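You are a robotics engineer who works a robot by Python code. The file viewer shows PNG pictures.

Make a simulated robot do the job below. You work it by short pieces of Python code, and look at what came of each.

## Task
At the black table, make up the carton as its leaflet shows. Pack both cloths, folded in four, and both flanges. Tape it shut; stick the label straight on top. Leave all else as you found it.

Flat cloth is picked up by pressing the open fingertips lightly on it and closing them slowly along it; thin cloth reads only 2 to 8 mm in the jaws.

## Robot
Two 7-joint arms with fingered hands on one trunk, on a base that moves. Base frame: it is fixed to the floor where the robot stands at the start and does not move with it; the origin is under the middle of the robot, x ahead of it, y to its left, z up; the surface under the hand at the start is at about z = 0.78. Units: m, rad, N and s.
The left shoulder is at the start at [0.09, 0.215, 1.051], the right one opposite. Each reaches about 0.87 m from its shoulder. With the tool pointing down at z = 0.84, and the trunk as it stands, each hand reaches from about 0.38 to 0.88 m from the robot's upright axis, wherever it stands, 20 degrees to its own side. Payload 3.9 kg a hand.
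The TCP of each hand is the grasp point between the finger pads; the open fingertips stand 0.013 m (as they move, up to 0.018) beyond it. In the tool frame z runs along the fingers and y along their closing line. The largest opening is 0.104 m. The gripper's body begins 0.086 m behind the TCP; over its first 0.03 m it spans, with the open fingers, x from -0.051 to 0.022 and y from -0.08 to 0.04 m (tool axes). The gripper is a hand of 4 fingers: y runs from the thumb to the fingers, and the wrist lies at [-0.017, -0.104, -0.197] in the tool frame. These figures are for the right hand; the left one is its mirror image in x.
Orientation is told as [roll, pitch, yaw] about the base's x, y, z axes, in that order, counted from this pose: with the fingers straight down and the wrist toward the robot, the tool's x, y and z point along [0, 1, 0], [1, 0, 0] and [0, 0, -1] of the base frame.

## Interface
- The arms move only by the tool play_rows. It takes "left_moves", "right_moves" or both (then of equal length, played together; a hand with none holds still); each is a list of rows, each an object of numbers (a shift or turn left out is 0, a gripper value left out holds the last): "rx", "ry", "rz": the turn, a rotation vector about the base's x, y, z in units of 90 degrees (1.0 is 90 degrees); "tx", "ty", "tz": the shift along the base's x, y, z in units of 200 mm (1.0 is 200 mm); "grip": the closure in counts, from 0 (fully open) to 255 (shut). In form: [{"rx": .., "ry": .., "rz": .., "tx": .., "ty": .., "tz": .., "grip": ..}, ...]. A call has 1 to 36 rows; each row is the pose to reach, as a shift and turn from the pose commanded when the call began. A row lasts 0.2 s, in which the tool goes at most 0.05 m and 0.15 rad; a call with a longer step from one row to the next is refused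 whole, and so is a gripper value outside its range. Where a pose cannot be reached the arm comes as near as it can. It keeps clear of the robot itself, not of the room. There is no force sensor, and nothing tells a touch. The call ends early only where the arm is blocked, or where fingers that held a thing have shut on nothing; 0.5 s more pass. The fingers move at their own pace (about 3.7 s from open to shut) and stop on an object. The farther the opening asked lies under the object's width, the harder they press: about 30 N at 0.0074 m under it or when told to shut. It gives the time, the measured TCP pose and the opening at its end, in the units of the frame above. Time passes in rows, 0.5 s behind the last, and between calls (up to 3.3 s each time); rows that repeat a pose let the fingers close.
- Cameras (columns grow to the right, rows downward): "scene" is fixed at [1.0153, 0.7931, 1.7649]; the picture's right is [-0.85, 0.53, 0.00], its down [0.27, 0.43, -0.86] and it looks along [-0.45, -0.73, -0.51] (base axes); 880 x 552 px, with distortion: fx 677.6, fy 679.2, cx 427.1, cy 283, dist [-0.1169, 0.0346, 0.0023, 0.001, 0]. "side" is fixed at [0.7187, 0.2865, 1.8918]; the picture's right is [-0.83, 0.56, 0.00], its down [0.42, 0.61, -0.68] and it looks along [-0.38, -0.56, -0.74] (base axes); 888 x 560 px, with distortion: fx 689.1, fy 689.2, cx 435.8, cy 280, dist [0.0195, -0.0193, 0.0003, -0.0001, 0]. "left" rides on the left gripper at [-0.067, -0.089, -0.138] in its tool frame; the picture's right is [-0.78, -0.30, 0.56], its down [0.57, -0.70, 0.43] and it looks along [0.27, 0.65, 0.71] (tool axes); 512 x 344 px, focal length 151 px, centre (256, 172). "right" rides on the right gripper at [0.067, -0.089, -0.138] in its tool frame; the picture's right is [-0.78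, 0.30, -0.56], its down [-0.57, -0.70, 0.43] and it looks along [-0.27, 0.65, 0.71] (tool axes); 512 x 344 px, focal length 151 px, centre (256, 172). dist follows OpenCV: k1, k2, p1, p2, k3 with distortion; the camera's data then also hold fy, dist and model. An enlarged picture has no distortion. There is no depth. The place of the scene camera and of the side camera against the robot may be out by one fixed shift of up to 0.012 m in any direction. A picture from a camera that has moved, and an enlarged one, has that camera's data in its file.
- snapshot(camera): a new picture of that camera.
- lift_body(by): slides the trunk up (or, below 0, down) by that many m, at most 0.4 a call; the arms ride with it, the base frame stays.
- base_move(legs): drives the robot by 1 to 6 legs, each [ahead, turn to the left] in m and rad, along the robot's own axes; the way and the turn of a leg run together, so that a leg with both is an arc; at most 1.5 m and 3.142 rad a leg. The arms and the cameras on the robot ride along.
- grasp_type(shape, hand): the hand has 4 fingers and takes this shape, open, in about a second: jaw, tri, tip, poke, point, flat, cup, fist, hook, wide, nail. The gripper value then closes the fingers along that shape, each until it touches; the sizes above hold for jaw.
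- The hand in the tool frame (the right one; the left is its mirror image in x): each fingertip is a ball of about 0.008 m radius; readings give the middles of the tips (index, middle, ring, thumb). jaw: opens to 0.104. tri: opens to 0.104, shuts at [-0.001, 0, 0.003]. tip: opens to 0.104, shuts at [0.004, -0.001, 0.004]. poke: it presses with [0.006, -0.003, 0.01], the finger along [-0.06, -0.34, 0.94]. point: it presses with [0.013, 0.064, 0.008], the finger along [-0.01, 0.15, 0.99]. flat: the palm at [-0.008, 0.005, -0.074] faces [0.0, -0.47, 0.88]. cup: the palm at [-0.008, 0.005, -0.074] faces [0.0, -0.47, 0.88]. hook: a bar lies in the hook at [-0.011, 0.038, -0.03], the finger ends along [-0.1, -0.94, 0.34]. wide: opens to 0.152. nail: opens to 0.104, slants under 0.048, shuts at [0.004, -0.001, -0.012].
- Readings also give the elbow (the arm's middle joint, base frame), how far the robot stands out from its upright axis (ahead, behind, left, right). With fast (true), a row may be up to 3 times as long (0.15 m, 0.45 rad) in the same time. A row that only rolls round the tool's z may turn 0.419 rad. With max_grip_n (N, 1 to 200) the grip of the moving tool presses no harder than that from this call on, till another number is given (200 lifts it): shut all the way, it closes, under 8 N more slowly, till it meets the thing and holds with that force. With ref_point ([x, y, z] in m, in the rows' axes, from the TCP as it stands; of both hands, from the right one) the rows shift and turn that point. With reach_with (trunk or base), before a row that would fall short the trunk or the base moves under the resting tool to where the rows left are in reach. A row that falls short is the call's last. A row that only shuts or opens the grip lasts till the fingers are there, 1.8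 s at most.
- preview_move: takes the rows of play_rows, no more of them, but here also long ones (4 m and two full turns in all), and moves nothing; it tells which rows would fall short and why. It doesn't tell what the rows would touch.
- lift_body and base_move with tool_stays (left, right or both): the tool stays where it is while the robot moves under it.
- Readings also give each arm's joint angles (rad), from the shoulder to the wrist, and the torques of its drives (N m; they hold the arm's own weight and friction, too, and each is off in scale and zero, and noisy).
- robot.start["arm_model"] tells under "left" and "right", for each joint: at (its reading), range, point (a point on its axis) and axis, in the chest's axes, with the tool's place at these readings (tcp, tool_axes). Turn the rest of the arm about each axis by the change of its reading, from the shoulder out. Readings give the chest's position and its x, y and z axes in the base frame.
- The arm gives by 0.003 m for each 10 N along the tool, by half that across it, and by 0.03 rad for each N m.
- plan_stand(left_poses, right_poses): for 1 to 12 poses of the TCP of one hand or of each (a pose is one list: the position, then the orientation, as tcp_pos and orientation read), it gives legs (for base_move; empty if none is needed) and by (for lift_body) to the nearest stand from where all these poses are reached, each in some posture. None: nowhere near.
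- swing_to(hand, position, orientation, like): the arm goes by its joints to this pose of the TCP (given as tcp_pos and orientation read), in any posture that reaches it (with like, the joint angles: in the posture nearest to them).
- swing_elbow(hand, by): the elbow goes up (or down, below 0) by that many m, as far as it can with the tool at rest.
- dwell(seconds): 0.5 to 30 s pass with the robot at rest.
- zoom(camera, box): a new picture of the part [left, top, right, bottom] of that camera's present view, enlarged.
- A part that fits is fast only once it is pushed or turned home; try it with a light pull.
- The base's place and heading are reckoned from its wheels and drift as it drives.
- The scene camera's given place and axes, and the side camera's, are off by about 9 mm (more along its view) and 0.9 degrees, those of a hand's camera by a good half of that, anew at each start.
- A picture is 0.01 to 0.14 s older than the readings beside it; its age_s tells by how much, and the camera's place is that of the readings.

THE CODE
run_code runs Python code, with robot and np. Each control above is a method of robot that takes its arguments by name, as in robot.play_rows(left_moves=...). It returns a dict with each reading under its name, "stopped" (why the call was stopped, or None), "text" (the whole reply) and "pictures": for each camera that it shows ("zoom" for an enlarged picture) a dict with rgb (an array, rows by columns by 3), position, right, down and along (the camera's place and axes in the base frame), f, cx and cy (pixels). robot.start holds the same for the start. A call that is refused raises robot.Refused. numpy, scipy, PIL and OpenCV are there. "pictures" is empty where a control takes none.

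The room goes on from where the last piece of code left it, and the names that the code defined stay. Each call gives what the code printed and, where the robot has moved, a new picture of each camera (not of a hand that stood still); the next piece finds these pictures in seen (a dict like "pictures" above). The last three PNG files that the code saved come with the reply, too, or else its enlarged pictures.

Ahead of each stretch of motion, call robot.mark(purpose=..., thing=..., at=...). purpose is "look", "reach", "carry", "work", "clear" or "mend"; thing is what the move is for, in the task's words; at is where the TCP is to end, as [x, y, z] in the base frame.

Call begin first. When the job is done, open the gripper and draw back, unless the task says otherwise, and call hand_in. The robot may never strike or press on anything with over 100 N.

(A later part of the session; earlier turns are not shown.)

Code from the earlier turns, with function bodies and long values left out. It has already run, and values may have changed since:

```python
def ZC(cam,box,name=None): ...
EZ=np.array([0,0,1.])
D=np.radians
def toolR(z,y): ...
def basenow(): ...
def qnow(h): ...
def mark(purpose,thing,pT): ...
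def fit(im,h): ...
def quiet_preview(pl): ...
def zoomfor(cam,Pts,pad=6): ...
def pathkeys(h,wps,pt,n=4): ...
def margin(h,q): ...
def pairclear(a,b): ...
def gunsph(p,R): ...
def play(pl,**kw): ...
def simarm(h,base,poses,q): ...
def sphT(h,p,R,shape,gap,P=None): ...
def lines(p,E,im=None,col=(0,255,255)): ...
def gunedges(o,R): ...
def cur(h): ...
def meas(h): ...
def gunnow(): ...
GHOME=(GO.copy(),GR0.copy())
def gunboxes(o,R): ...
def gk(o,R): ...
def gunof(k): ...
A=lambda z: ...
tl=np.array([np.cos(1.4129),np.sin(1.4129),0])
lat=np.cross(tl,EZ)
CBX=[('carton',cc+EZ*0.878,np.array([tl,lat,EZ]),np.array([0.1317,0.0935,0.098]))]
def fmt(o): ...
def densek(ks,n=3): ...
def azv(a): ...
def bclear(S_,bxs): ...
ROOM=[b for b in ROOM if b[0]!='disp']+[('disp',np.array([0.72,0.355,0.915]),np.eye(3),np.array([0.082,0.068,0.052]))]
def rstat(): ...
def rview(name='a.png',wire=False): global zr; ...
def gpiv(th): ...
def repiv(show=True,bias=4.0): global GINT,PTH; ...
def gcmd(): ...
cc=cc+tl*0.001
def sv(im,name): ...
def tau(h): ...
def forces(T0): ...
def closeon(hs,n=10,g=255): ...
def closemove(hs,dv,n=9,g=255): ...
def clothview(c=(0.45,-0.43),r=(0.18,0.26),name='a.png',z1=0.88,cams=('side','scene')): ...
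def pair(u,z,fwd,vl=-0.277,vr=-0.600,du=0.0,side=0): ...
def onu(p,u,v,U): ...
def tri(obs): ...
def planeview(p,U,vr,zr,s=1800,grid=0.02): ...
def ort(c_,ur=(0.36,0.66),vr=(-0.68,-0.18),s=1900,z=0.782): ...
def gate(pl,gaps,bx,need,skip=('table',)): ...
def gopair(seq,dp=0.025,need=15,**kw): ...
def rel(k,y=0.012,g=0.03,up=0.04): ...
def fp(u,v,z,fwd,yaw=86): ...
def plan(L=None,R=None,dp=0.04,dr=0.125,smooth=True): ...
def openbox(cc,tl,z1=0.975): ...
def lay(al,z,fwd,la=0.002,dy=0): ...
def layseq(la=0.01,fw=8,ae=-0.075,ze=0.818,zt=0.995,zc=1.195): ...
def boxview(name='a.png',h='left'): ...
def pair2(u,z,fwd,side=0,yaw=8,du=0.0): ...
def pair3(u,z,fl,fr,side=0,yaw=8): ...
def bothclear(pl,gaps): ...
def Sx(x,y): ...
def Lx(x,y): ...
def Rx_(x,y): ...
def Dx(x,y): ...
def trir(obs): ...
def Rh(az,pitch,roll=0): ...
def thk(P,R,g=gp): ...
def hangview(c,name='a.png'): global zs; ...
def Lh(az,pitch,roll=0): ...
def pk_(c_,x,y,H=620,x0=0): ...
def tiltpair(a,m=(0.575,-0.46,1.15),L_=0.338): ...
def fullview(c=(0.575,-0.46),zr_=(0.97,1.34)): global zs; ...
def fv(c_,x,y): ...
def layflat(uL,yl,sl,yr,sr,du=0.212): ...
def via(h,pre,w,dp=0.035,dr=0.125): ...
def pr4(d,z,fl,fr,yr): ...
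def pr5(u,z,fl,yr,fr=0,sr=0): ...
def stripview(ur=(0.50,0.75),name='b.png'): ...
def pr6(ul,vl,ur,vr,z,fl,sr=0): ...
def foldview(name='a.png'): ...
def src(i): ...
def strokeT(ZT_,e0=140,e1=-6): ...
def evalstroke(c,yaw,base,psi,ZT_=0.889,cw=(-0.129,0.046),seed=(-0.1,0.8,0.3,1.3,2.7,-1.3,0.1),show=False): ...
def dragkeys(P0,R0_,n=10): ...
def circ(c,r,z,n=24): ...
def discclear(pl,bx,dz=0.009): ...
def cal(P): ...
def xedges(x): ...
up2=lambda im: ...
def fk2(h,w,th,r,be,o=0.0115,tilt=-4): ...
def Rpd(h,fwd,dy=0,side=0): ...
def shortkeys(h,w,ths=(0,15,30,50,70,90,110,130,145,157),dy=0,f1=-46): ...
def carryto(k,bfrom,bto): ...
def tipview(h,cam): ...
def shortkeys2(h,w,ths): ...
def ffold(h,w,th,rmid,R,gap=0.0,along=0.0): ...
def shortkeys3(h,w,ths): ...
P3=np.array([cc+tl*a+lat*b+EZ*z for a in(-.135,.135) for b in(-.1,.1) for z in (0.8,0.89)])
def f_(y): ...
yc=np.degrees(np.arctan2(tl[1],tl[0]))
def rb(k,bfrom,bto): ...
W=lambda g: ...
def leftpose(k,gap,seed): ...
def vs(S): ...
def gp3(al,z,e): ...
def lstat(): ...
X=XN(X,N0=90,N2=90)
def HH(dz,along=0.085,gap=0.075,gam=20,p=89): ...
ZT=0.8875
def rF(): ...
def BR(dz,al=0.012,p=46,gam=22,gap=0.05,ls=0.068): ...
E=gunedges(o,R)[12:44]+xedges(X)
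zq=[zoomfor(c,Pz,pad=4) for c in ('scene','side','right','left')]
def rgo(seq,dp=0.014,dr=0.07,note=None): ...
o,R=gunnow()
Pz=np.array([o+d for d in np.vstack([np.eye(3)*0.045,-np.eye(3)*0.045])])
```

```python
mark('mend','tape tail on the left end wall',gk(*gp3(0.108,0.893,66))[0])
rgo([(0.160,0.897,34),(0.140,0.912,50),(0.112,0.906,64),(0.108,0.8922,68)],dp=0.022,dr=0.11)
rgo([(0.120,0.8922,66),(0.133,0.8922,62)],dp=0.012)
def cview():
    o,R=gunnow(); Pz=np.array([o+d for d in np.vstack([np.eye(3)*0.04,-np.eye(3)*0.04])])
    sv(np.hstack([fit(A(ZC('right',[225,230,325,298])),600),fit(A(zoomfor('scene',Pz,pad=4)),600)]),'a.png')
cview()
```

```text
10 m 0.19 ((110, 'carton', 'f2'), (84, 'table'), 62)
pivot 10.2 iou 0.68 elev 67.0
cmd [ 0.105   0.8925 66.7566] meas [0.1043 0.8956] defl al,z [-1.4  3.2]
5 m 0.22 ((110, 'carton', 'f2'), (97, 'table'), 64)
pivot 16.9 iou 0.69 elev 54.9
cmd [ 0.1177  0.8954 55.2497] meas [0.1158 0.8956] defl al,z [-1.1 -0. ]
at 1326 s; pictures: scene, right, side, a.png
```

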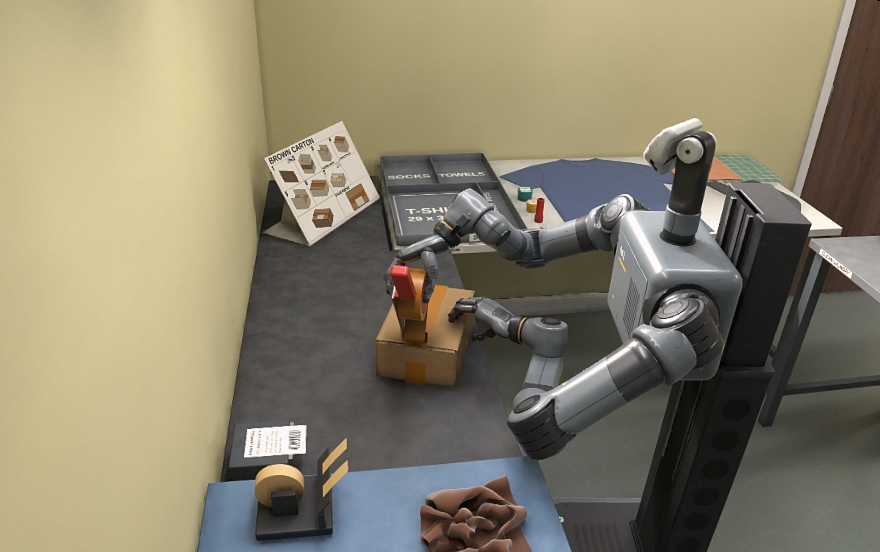

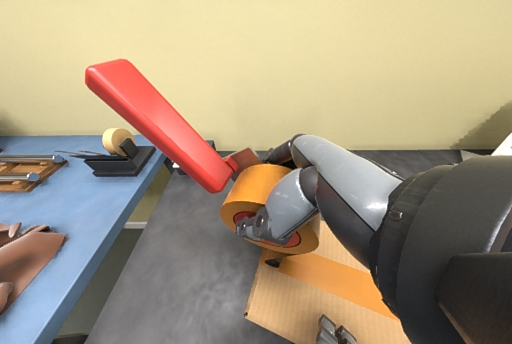

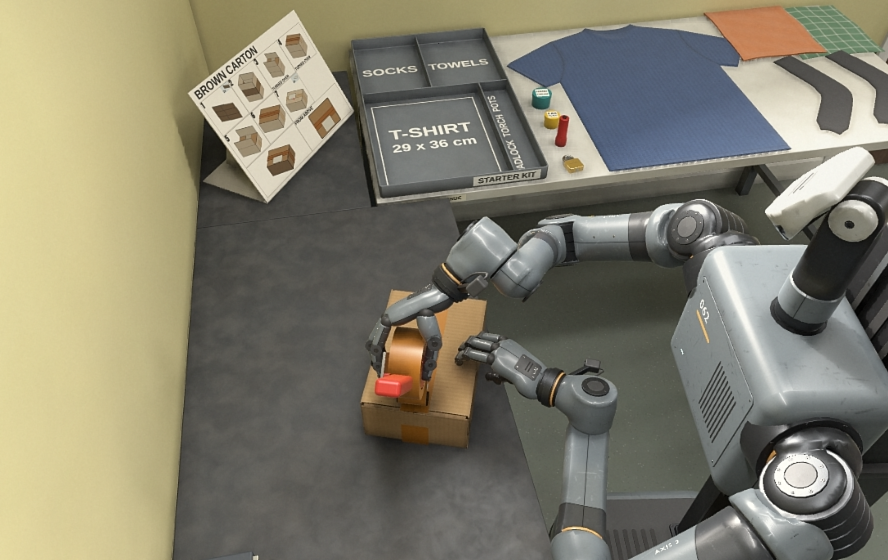

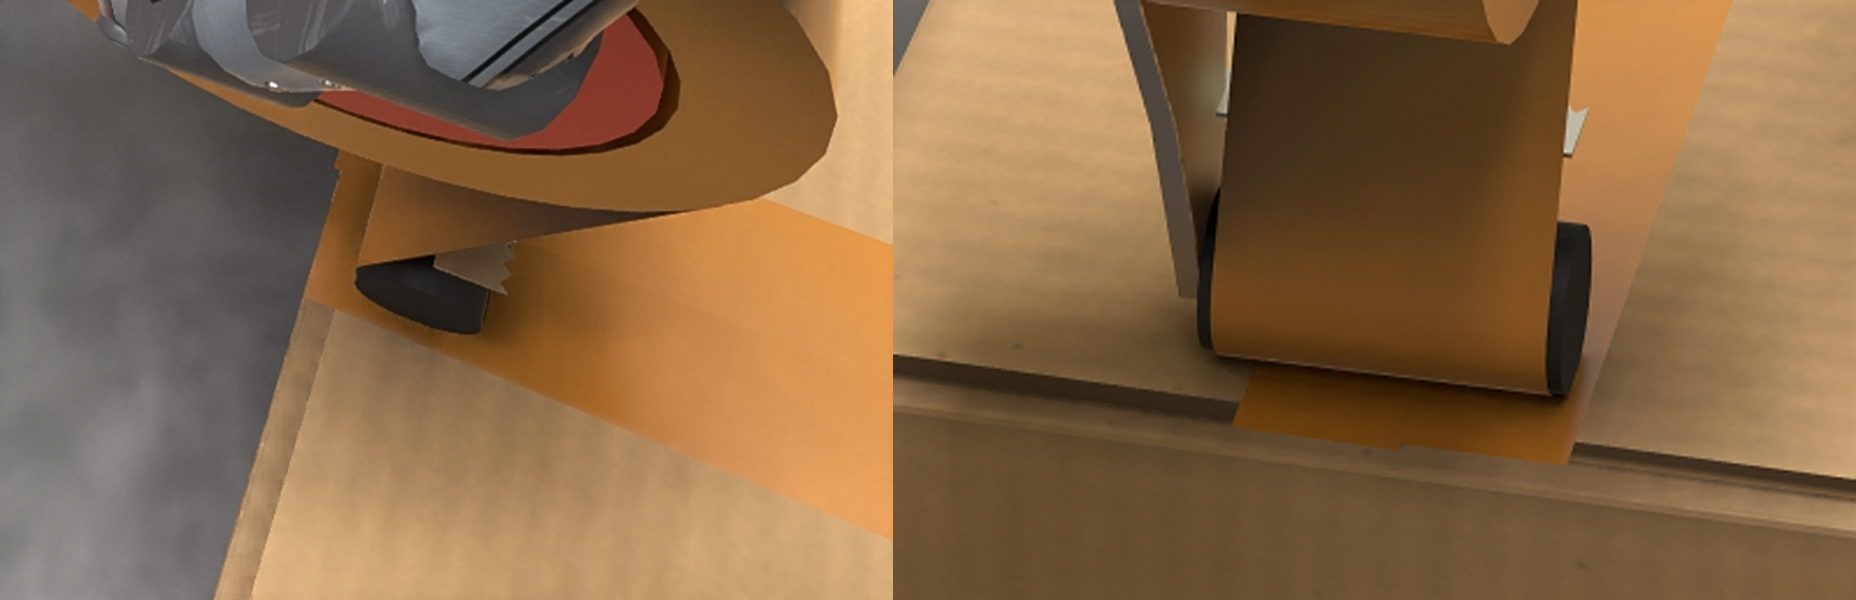

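```python
GINT=gpiv(10.0); print(np.round(gcmd(),4))
rgo([(0.140,0.888,44),(0.146,0.882,24),(0.149,0.877,6),(0.1505,0.874,-8)],dp=0.016,dr=0.09,note='tape round the left corner')
tR0=tau('right'); cview()
```

```text
[ 0.1334  0.8922 62.1497]
15 m 0.23 ((101, 'table', 'f0'), (20, 'blue'), 80)
pivot 12.9 iou 0.83 elev -10.8
cmd [  0.1492   0.8804 -10.9486] meas [0.1489 0.8783] defl al,z [-0.4 -1.8]
at 1330 s; pictures: scene, right, side, a.png
```

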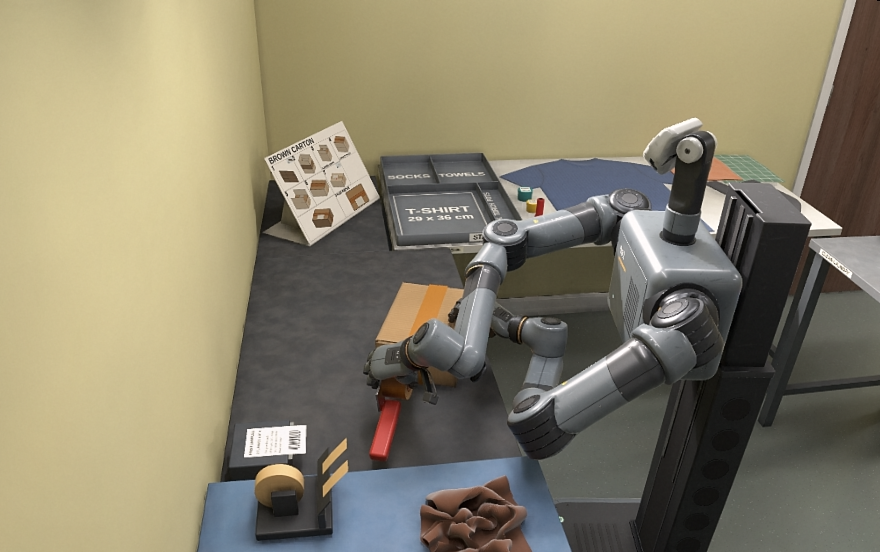

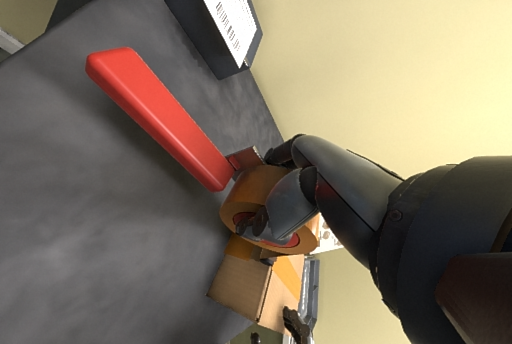

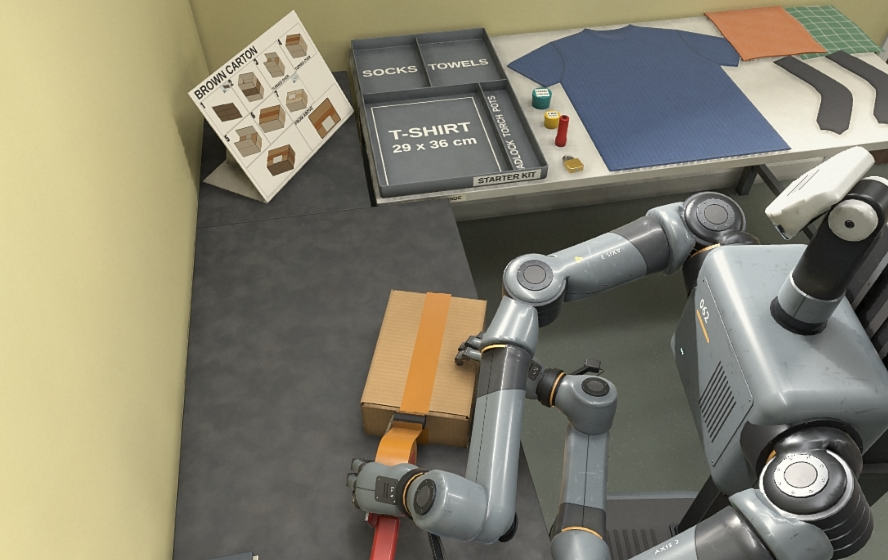

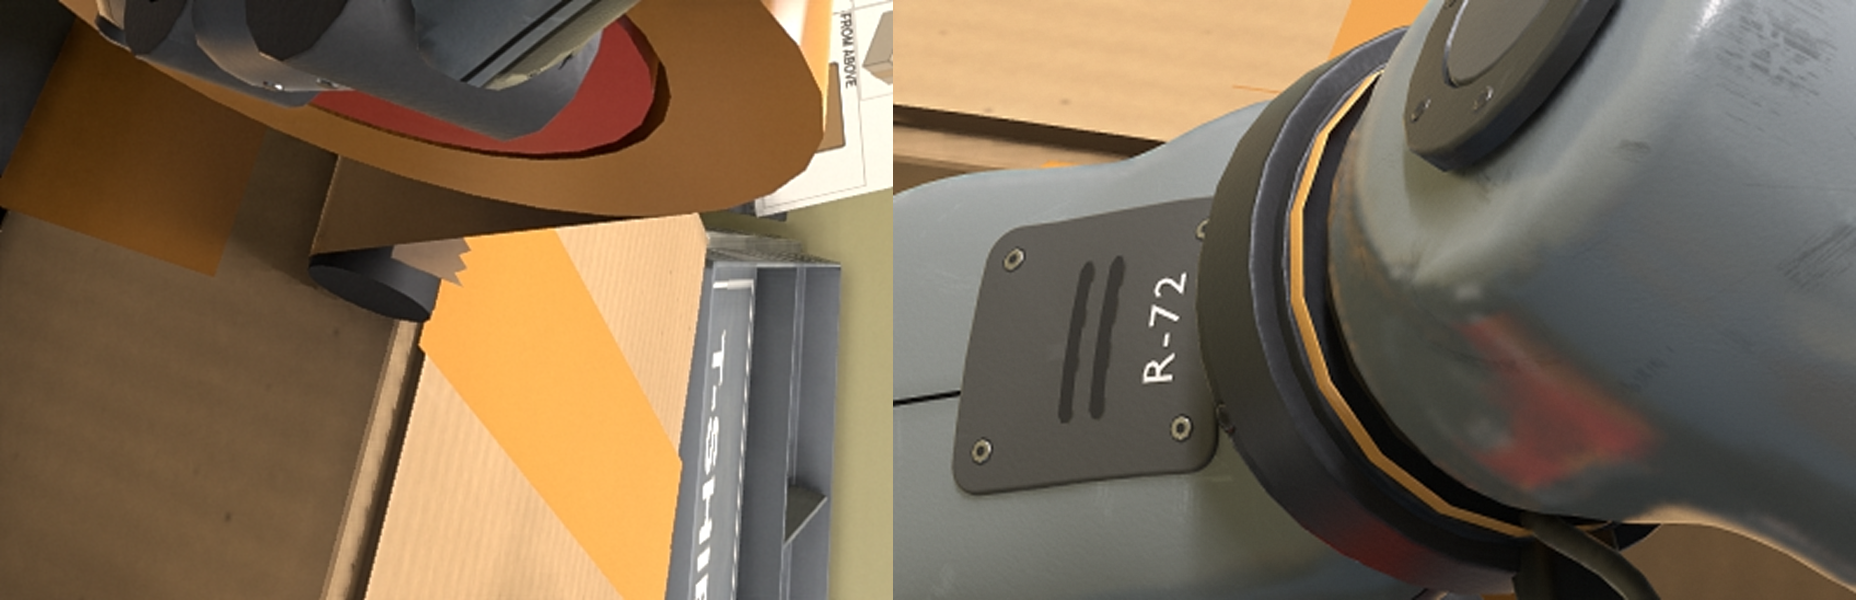

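```python
rgo([(0.1475,0.874,-10),(0.1455,0.868,-9)],dp=0.005,note='tape down the left end wall'); rstat(); lstat()
def cview():
    o,R=gunnow(); Pz=np.array([o+d for d in np.vstack([np.eye(3)*0.05,-np.eye(3)*0.05])])
    sv(np.hstack([fit(A(ZC('right',[215,225,325,298])),600),fit(A(zoomfor('side',Pz,pad=4)),600)]),'a.png')
cview()
```

```text
2 m 0.17 ((94, 'table', 'f0'), (24, 'blue'), 80)
pivot 9.9 iou 0.83 elev -5.6
cmd [ 0.1468  0.8611 -6.0305] meas [0.1488 0.8591] defl al,z [ 1.8 -1. ]
roller al,lat,z [0.1488 0.0054 0.8591] F tl,lat,z [-3.9  0.4 -0.9] gap 0.0413
FL [  1.3  -0.2 -12.8] tips z [0.8916 0.891  0.8945 0.8444] err z 4.7
at 1331 s; pictures: scene, right, side, a.png
```

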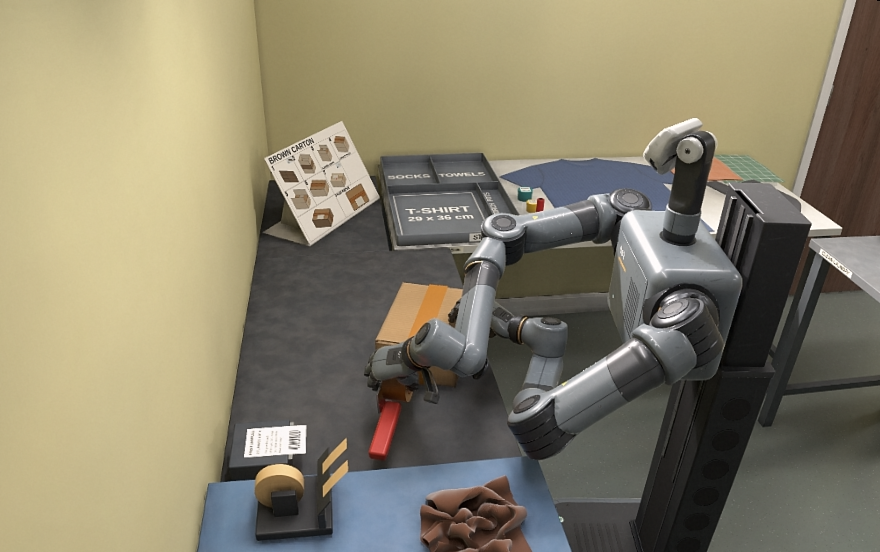

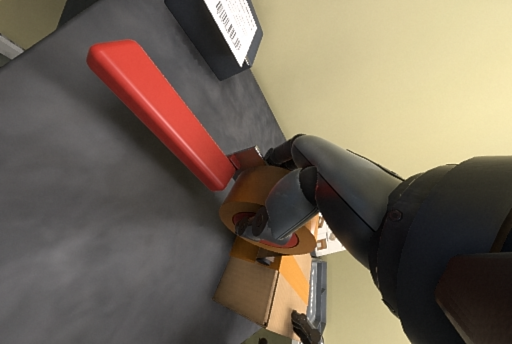

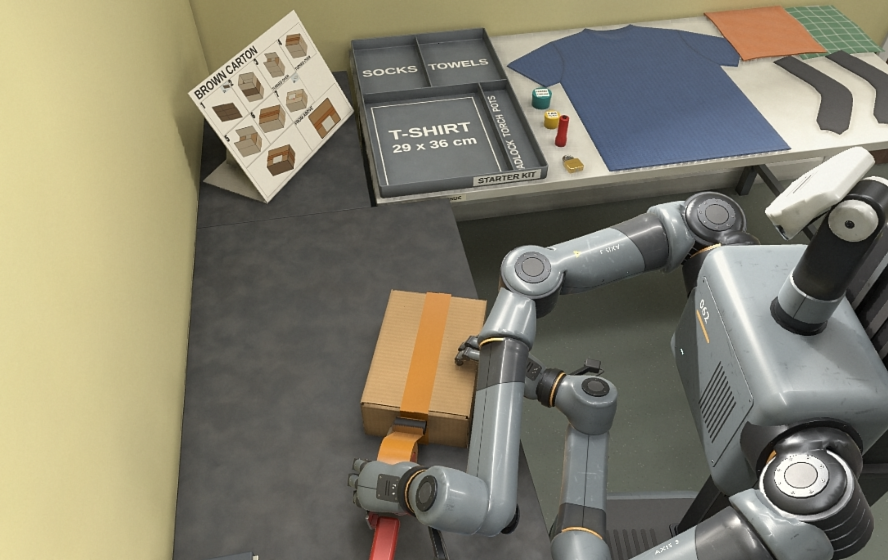

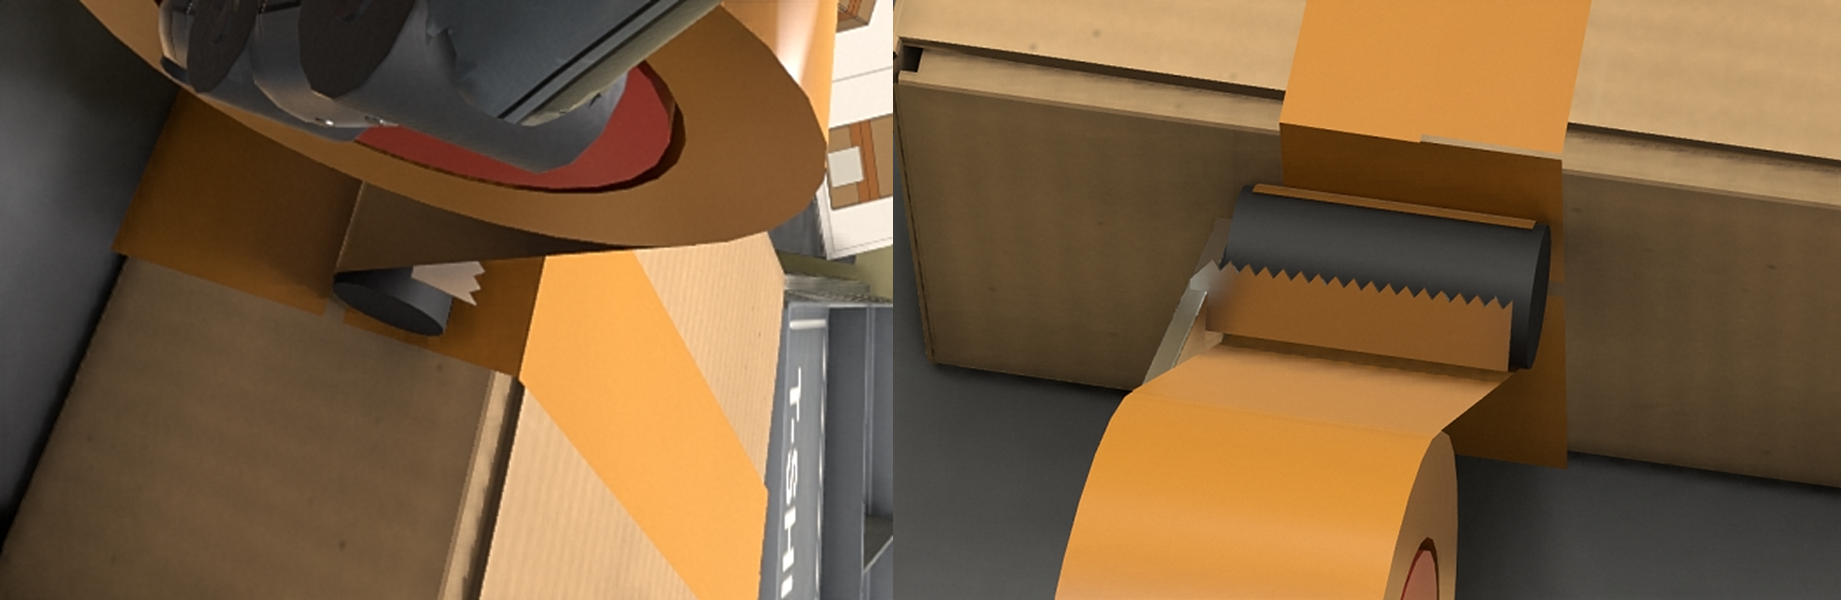

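```python
rgo([(0.1452,0.845,-6),(0.1452,0.818,-4)],dp=0.009); rstat(); cview()
```

```text
6 m 0.21 ((55, 'table', 'f0'), (23, 'table'), 66)
pivot 7.7 iou 0.81 elev -1.5
cmd [ 0.1468  0.8131 -1.7257] meas [0.1492 0.8116] defl al,z [ 2.2 -0.9]
roller al,lat,z [0.1492 0.0053 0.8116] F tl,lat,z [-4.7  0.2 -0.9] gap 0.0413
at 1333 s; pictures: scene, right, side, a.png
```

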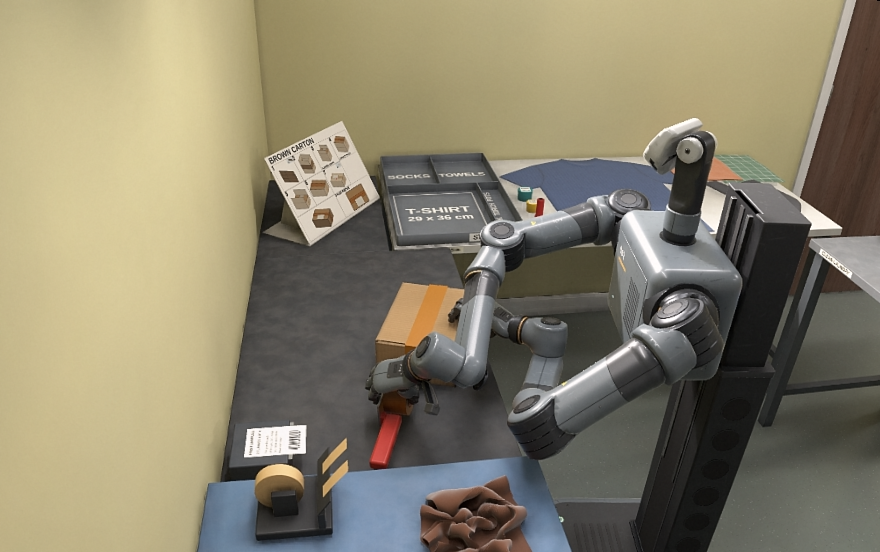

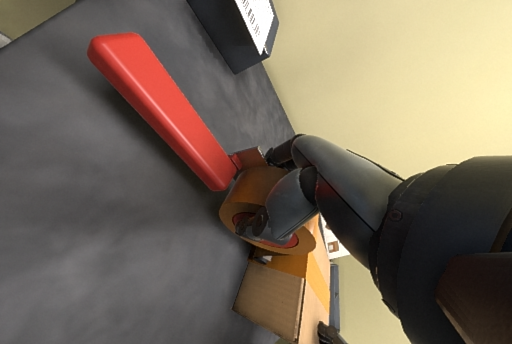

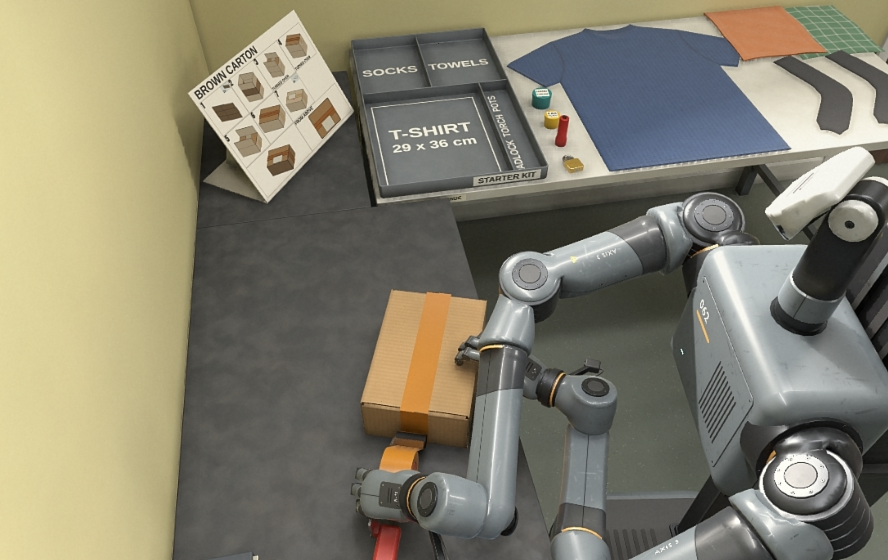

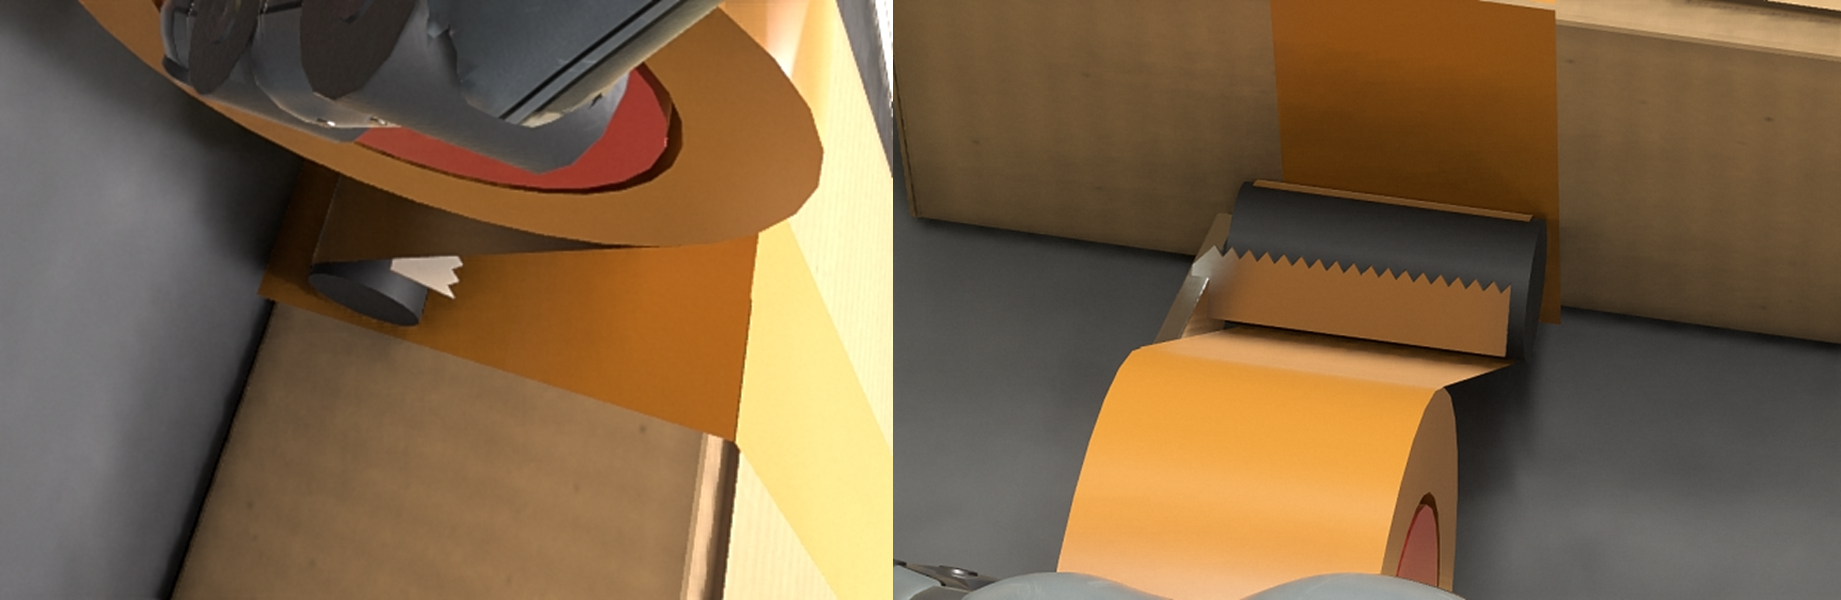

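```python
rgo([(0.149,0.814,9),(0.152,0.816,24),(0.167,0.826,30),(0.185,0.875,32),(0.17,0.95,45)],dp=0.025,dr=0.1,note='cut the tape')
sv(np.hstack([fit(A(zoomfor(c_,P3,pad=8)),620) for c_ in ('side','scene')]),'b.png')
PL=np.array([[0.70,0.12,0.84],[0.70,0.23,0.84],[0.85,0.12,0.87],[0.85,0.23,0.87]])
zlab=[zoomfor(c_,PL,pad=3) for c_ in ('scene','right')]
sv(np.hstack([fit(A(z),620) for z in zlab]),'a.png')
```

```text
13 m 0.27 ((61, 'table', 'f0'), (18, 'table'), 70)
pivot 10.4 iou 0.78 elev 42.1
cmd [ 0.1644  0.9531 42.2758] meas [0.1638 0.9518] defl al,z [-0.3 -1.4]
at 1336 s; pictures: scene, right, side, b.png, a.png
```

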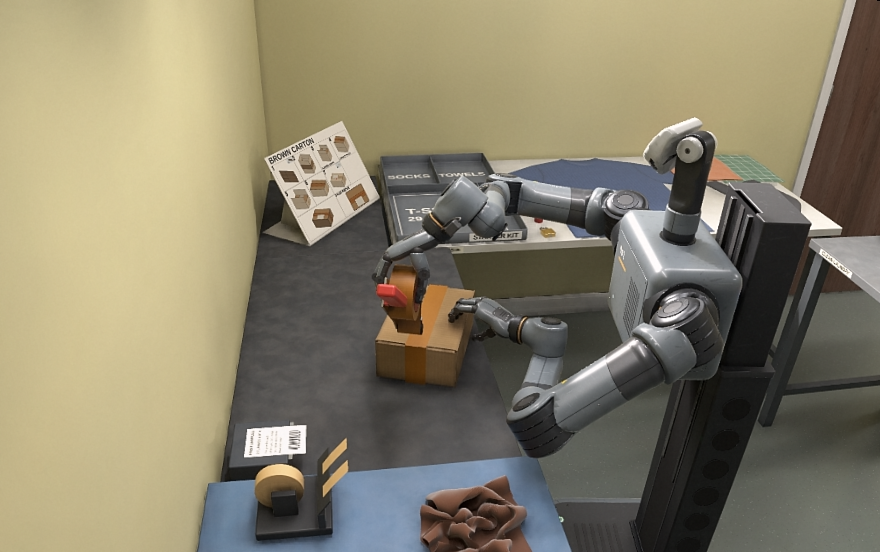

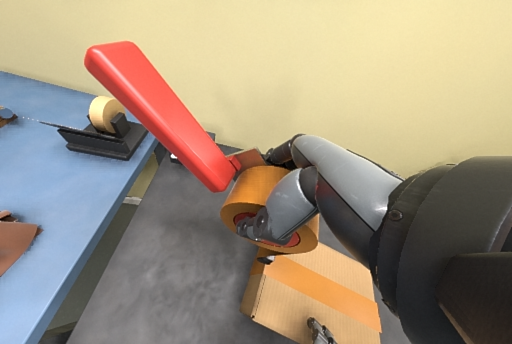

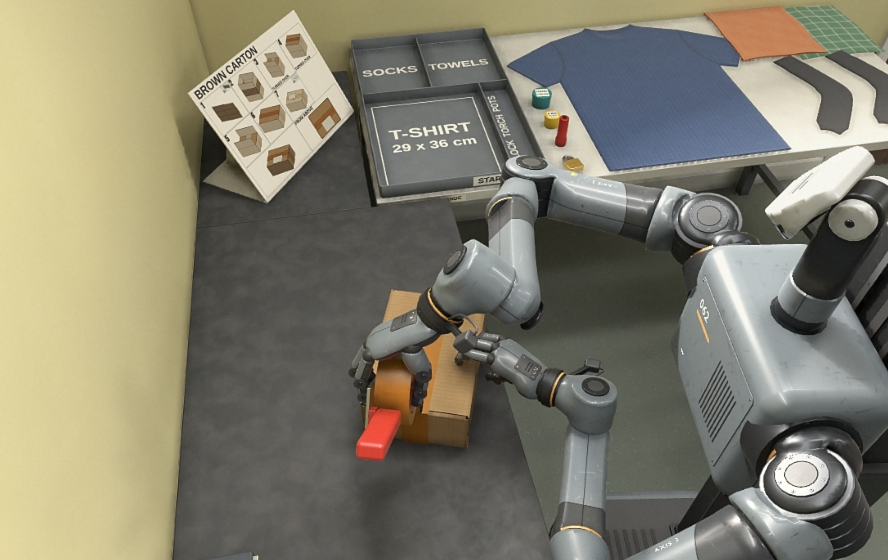

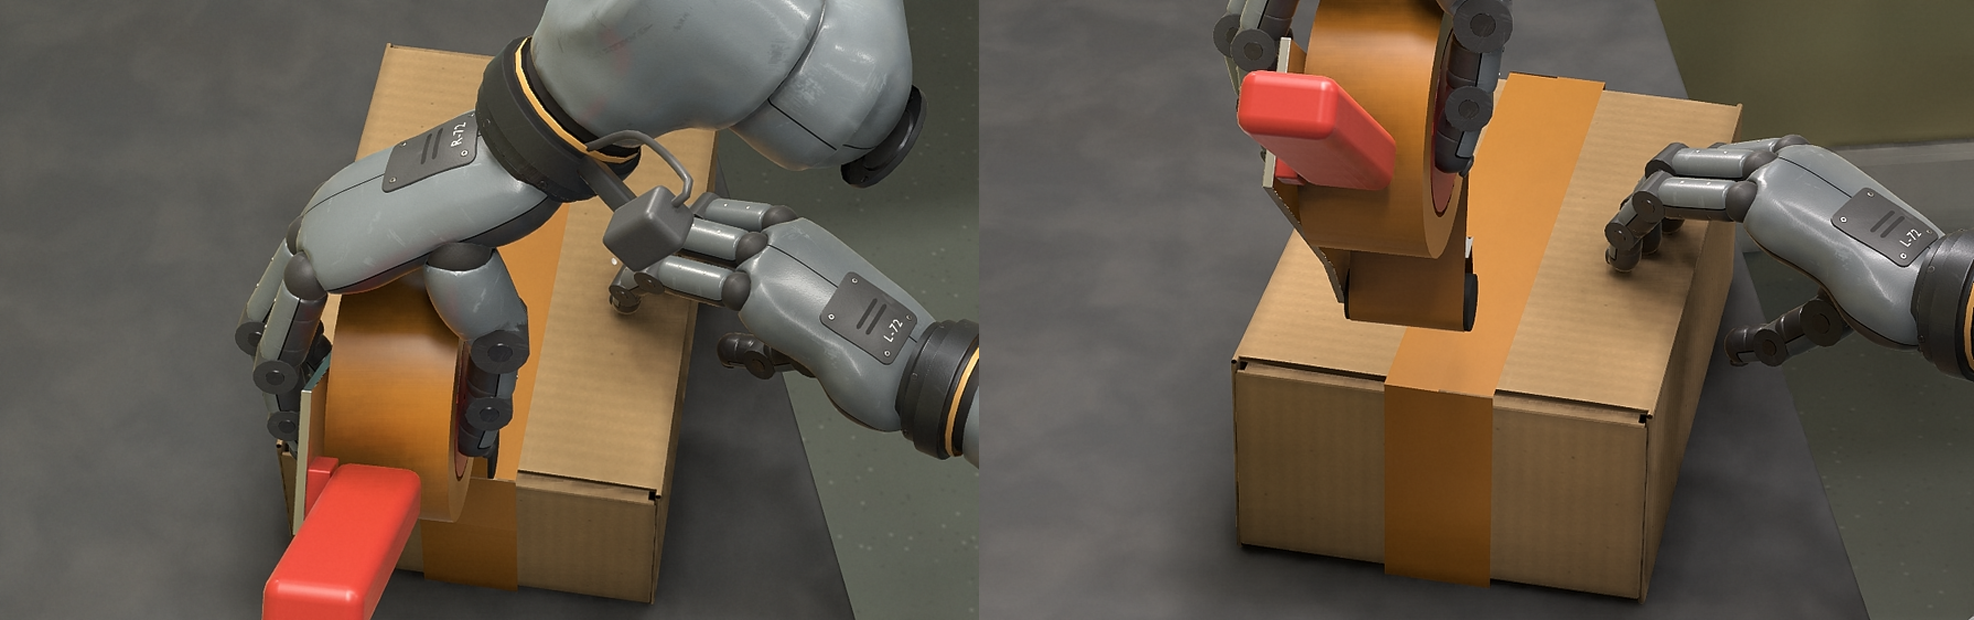

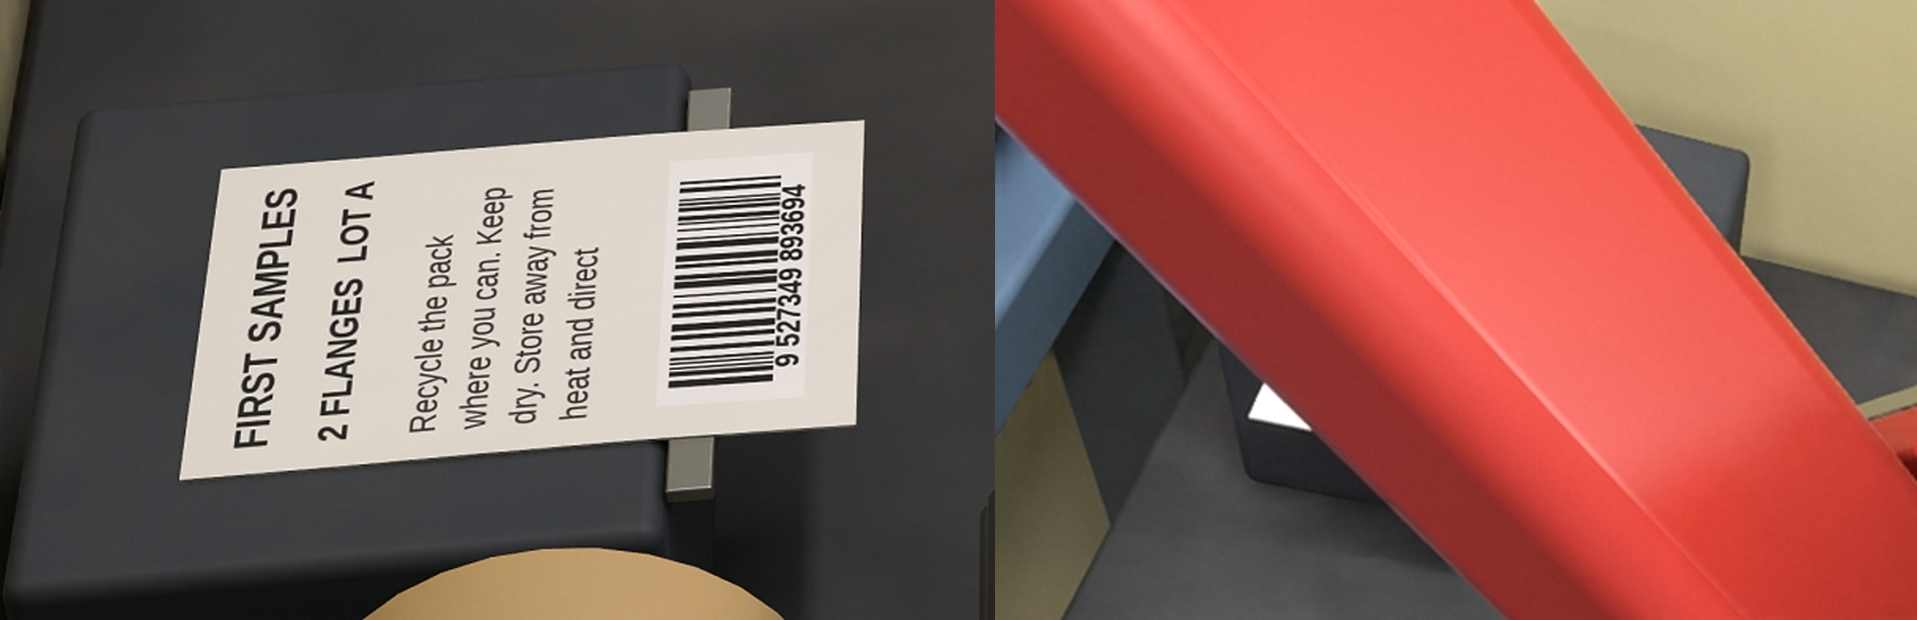

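```python
from PIL import Image
import os
print([f for f in os.listdir('.') if 'leaf' in f])
im=Image.open('leafrect.png'); print(im.size); im.save('a.png')
b=basenow()
def HR(az,p): d=azv(az); return toolR(d*np.cos(D(p))-EZ*np.sin(D(p)),d*np.sin(D(p))+EZ*np.cos(D(p)))
PLB=np.array([0.727,0.1735,0.856]); RM2=[x for x in ROOM if x[0]!='label']
pL_,RL_=cur('left')
for az in (0,12,25):
  for p in (26,32,38):
    R=HR(az,p); k=(PLB-R[:,2]*0.003,R)
    ks=densek([(pL_,RL_),(pL_+np.array([0.0,0.04,0.06]),HR(-40,50)),(np.array([0.5,0.1,0.93]),HR(az*0.3-10,45)),(k[0]-azv(az)*0.06+EZ*0.01,R),k],4)
    rs=simarm('left',b,ks,qnow('left')); S=[sphT('left',*kk,'jaw',0.03,r[3]) for kk,r in zip(ks,rs)]
    Rp=HR(az+yc-180,25); kp=(cc+tl*0.04-lat*0.047+EZ*(ZT+0.045),Rp)
    ks2=densek([k,(k[0]+np.array([-0.1,0,0.1]),HR(az-20,35)),(kp[0]+EZ*0.06+tl*0.03,HR(az-90,30)),kp],4); rs2=simarm('left',b,ks2,rs[-1][0]); S2=sphT('left',*kp,'jaw',0.002,rs2[-1][3])
    print(az,p,'ik %.3f m %.2f'%(max(r[1] for r in rs),min(margin('left',r[0]) for r in rs)),np.round(rs[-1][0],1),min(bclear(s,[x for x in RM2 if x[0]!='lab']+CBX) for s in S[4:]),'| place ik %.3f m %.2f'%(max(r[1] for r in rs2),min(margin('left',r[0]) for r in rs2)),np.round(rs2[-1][0],1),bclear(S2,RM2+CBX+gunboxes(np.array(GHOME[0]),GHOME[1])))
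```

```text
['leaf2.png', 'leaf.png', 'leafrect.png']
(1500, 1300)
0 26 ik 0.000 m 0.20 [ 0.7  0.7 -1.2  1.2 -1.1 -1.   2.3] (-47, 'brown', 'arm') | place ik 0.030 m 0.05 [ 1.7  0.8 -2.1  1.7 -1.7 -1.   3. ] (8, 'carton', 'th')
0 32 ik 0.000 m 0.20 [ 0.7  0.8 -1.2  1.3 -0.9 -0.9  2.2] (-40, 'brown', 'arm') | place ik 0.027 m 0.05 [ 1.8  0.7 -2.3  1.7 -1.6 -1.1  3. ] (8, 'carton', 'th')
0 38 ik 0.000 m 0.20 [ 0.7  0.8 -1.1  1.3 -0.7 -0.9  2.1] (-29, 'brown', 'arm') | place ik 0.032 m 0.05 [ 1.7  0.8 -2.1  1.7 -1.7 -1.   3. ] (8, 'carton', 'th')
12 26 ik 0.000 m 0.21 [ 0.8  0.6 -1.2  1.1 -0.9 -1.2  2.1] (-44, 'brown', 'arm') | place ik 0.000 m 0.50 [ 0.4  0.2 -0.6  1.4 -0.9  0.9  1.5] (-13, 'blue', 'arm')
12 32 ik 0.000 m 0.21 [ 0.8  0.6 -1.2  1.2 -0.8 -1.2  2. ] (-35, 'brown', 'arm') | place ik 0.000 m 0.50 [ 0.4  0.2 -0.6  1.4 -0.9  0.9  1.5] (-13, 'blue', 'arm')
12 38 ik 0.000 m 0.21 [ 0.8  0.7 -1.1  1.3 -0.6 -1.1  1.9] (-24, 'brown', 'arm') | place ik 0.000 m 0.50 [ 0.4  0.2 -0.6  1.4 -0.9  0.9  1.5] (-13, 'blue', 'arm')
25 26 ik 0.000 m 0.22 [ 0.8  0.4 -1.1  1.  -0.8 -1.4  2. ] (-26, 'table', 'arm') | place ik 0.000 m 0.42 [ 0.3  0.2 -0.6  1.6 -1.   0.6  1.5] (1, 'handle', 'arm')
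25 32 ik 0.000 m 0.22 [ 0.8  0.5 -1.1  1.1 -0.7 -1.4  2. ] (-9, 'brown', 'arm') | place ik 0.000 m 0.42 [ 0.3  0.2 -0.6  1.6 -1.   0.6  1.5] (1, 'handle', 'arm')
25 38 ik 0.000 m 0.22 [ 0.8  0.5 -1.1  1.1 -0.6 -1.3  1.9] (-7, 'brown', 'arm') | place ik 0.000 m 0.42 [ 0.3  0.2 -0.6  1.6 -1.   0.6  1.5] (1, 'handle', 'arm')
at 1336 s; pictures: a.png
```

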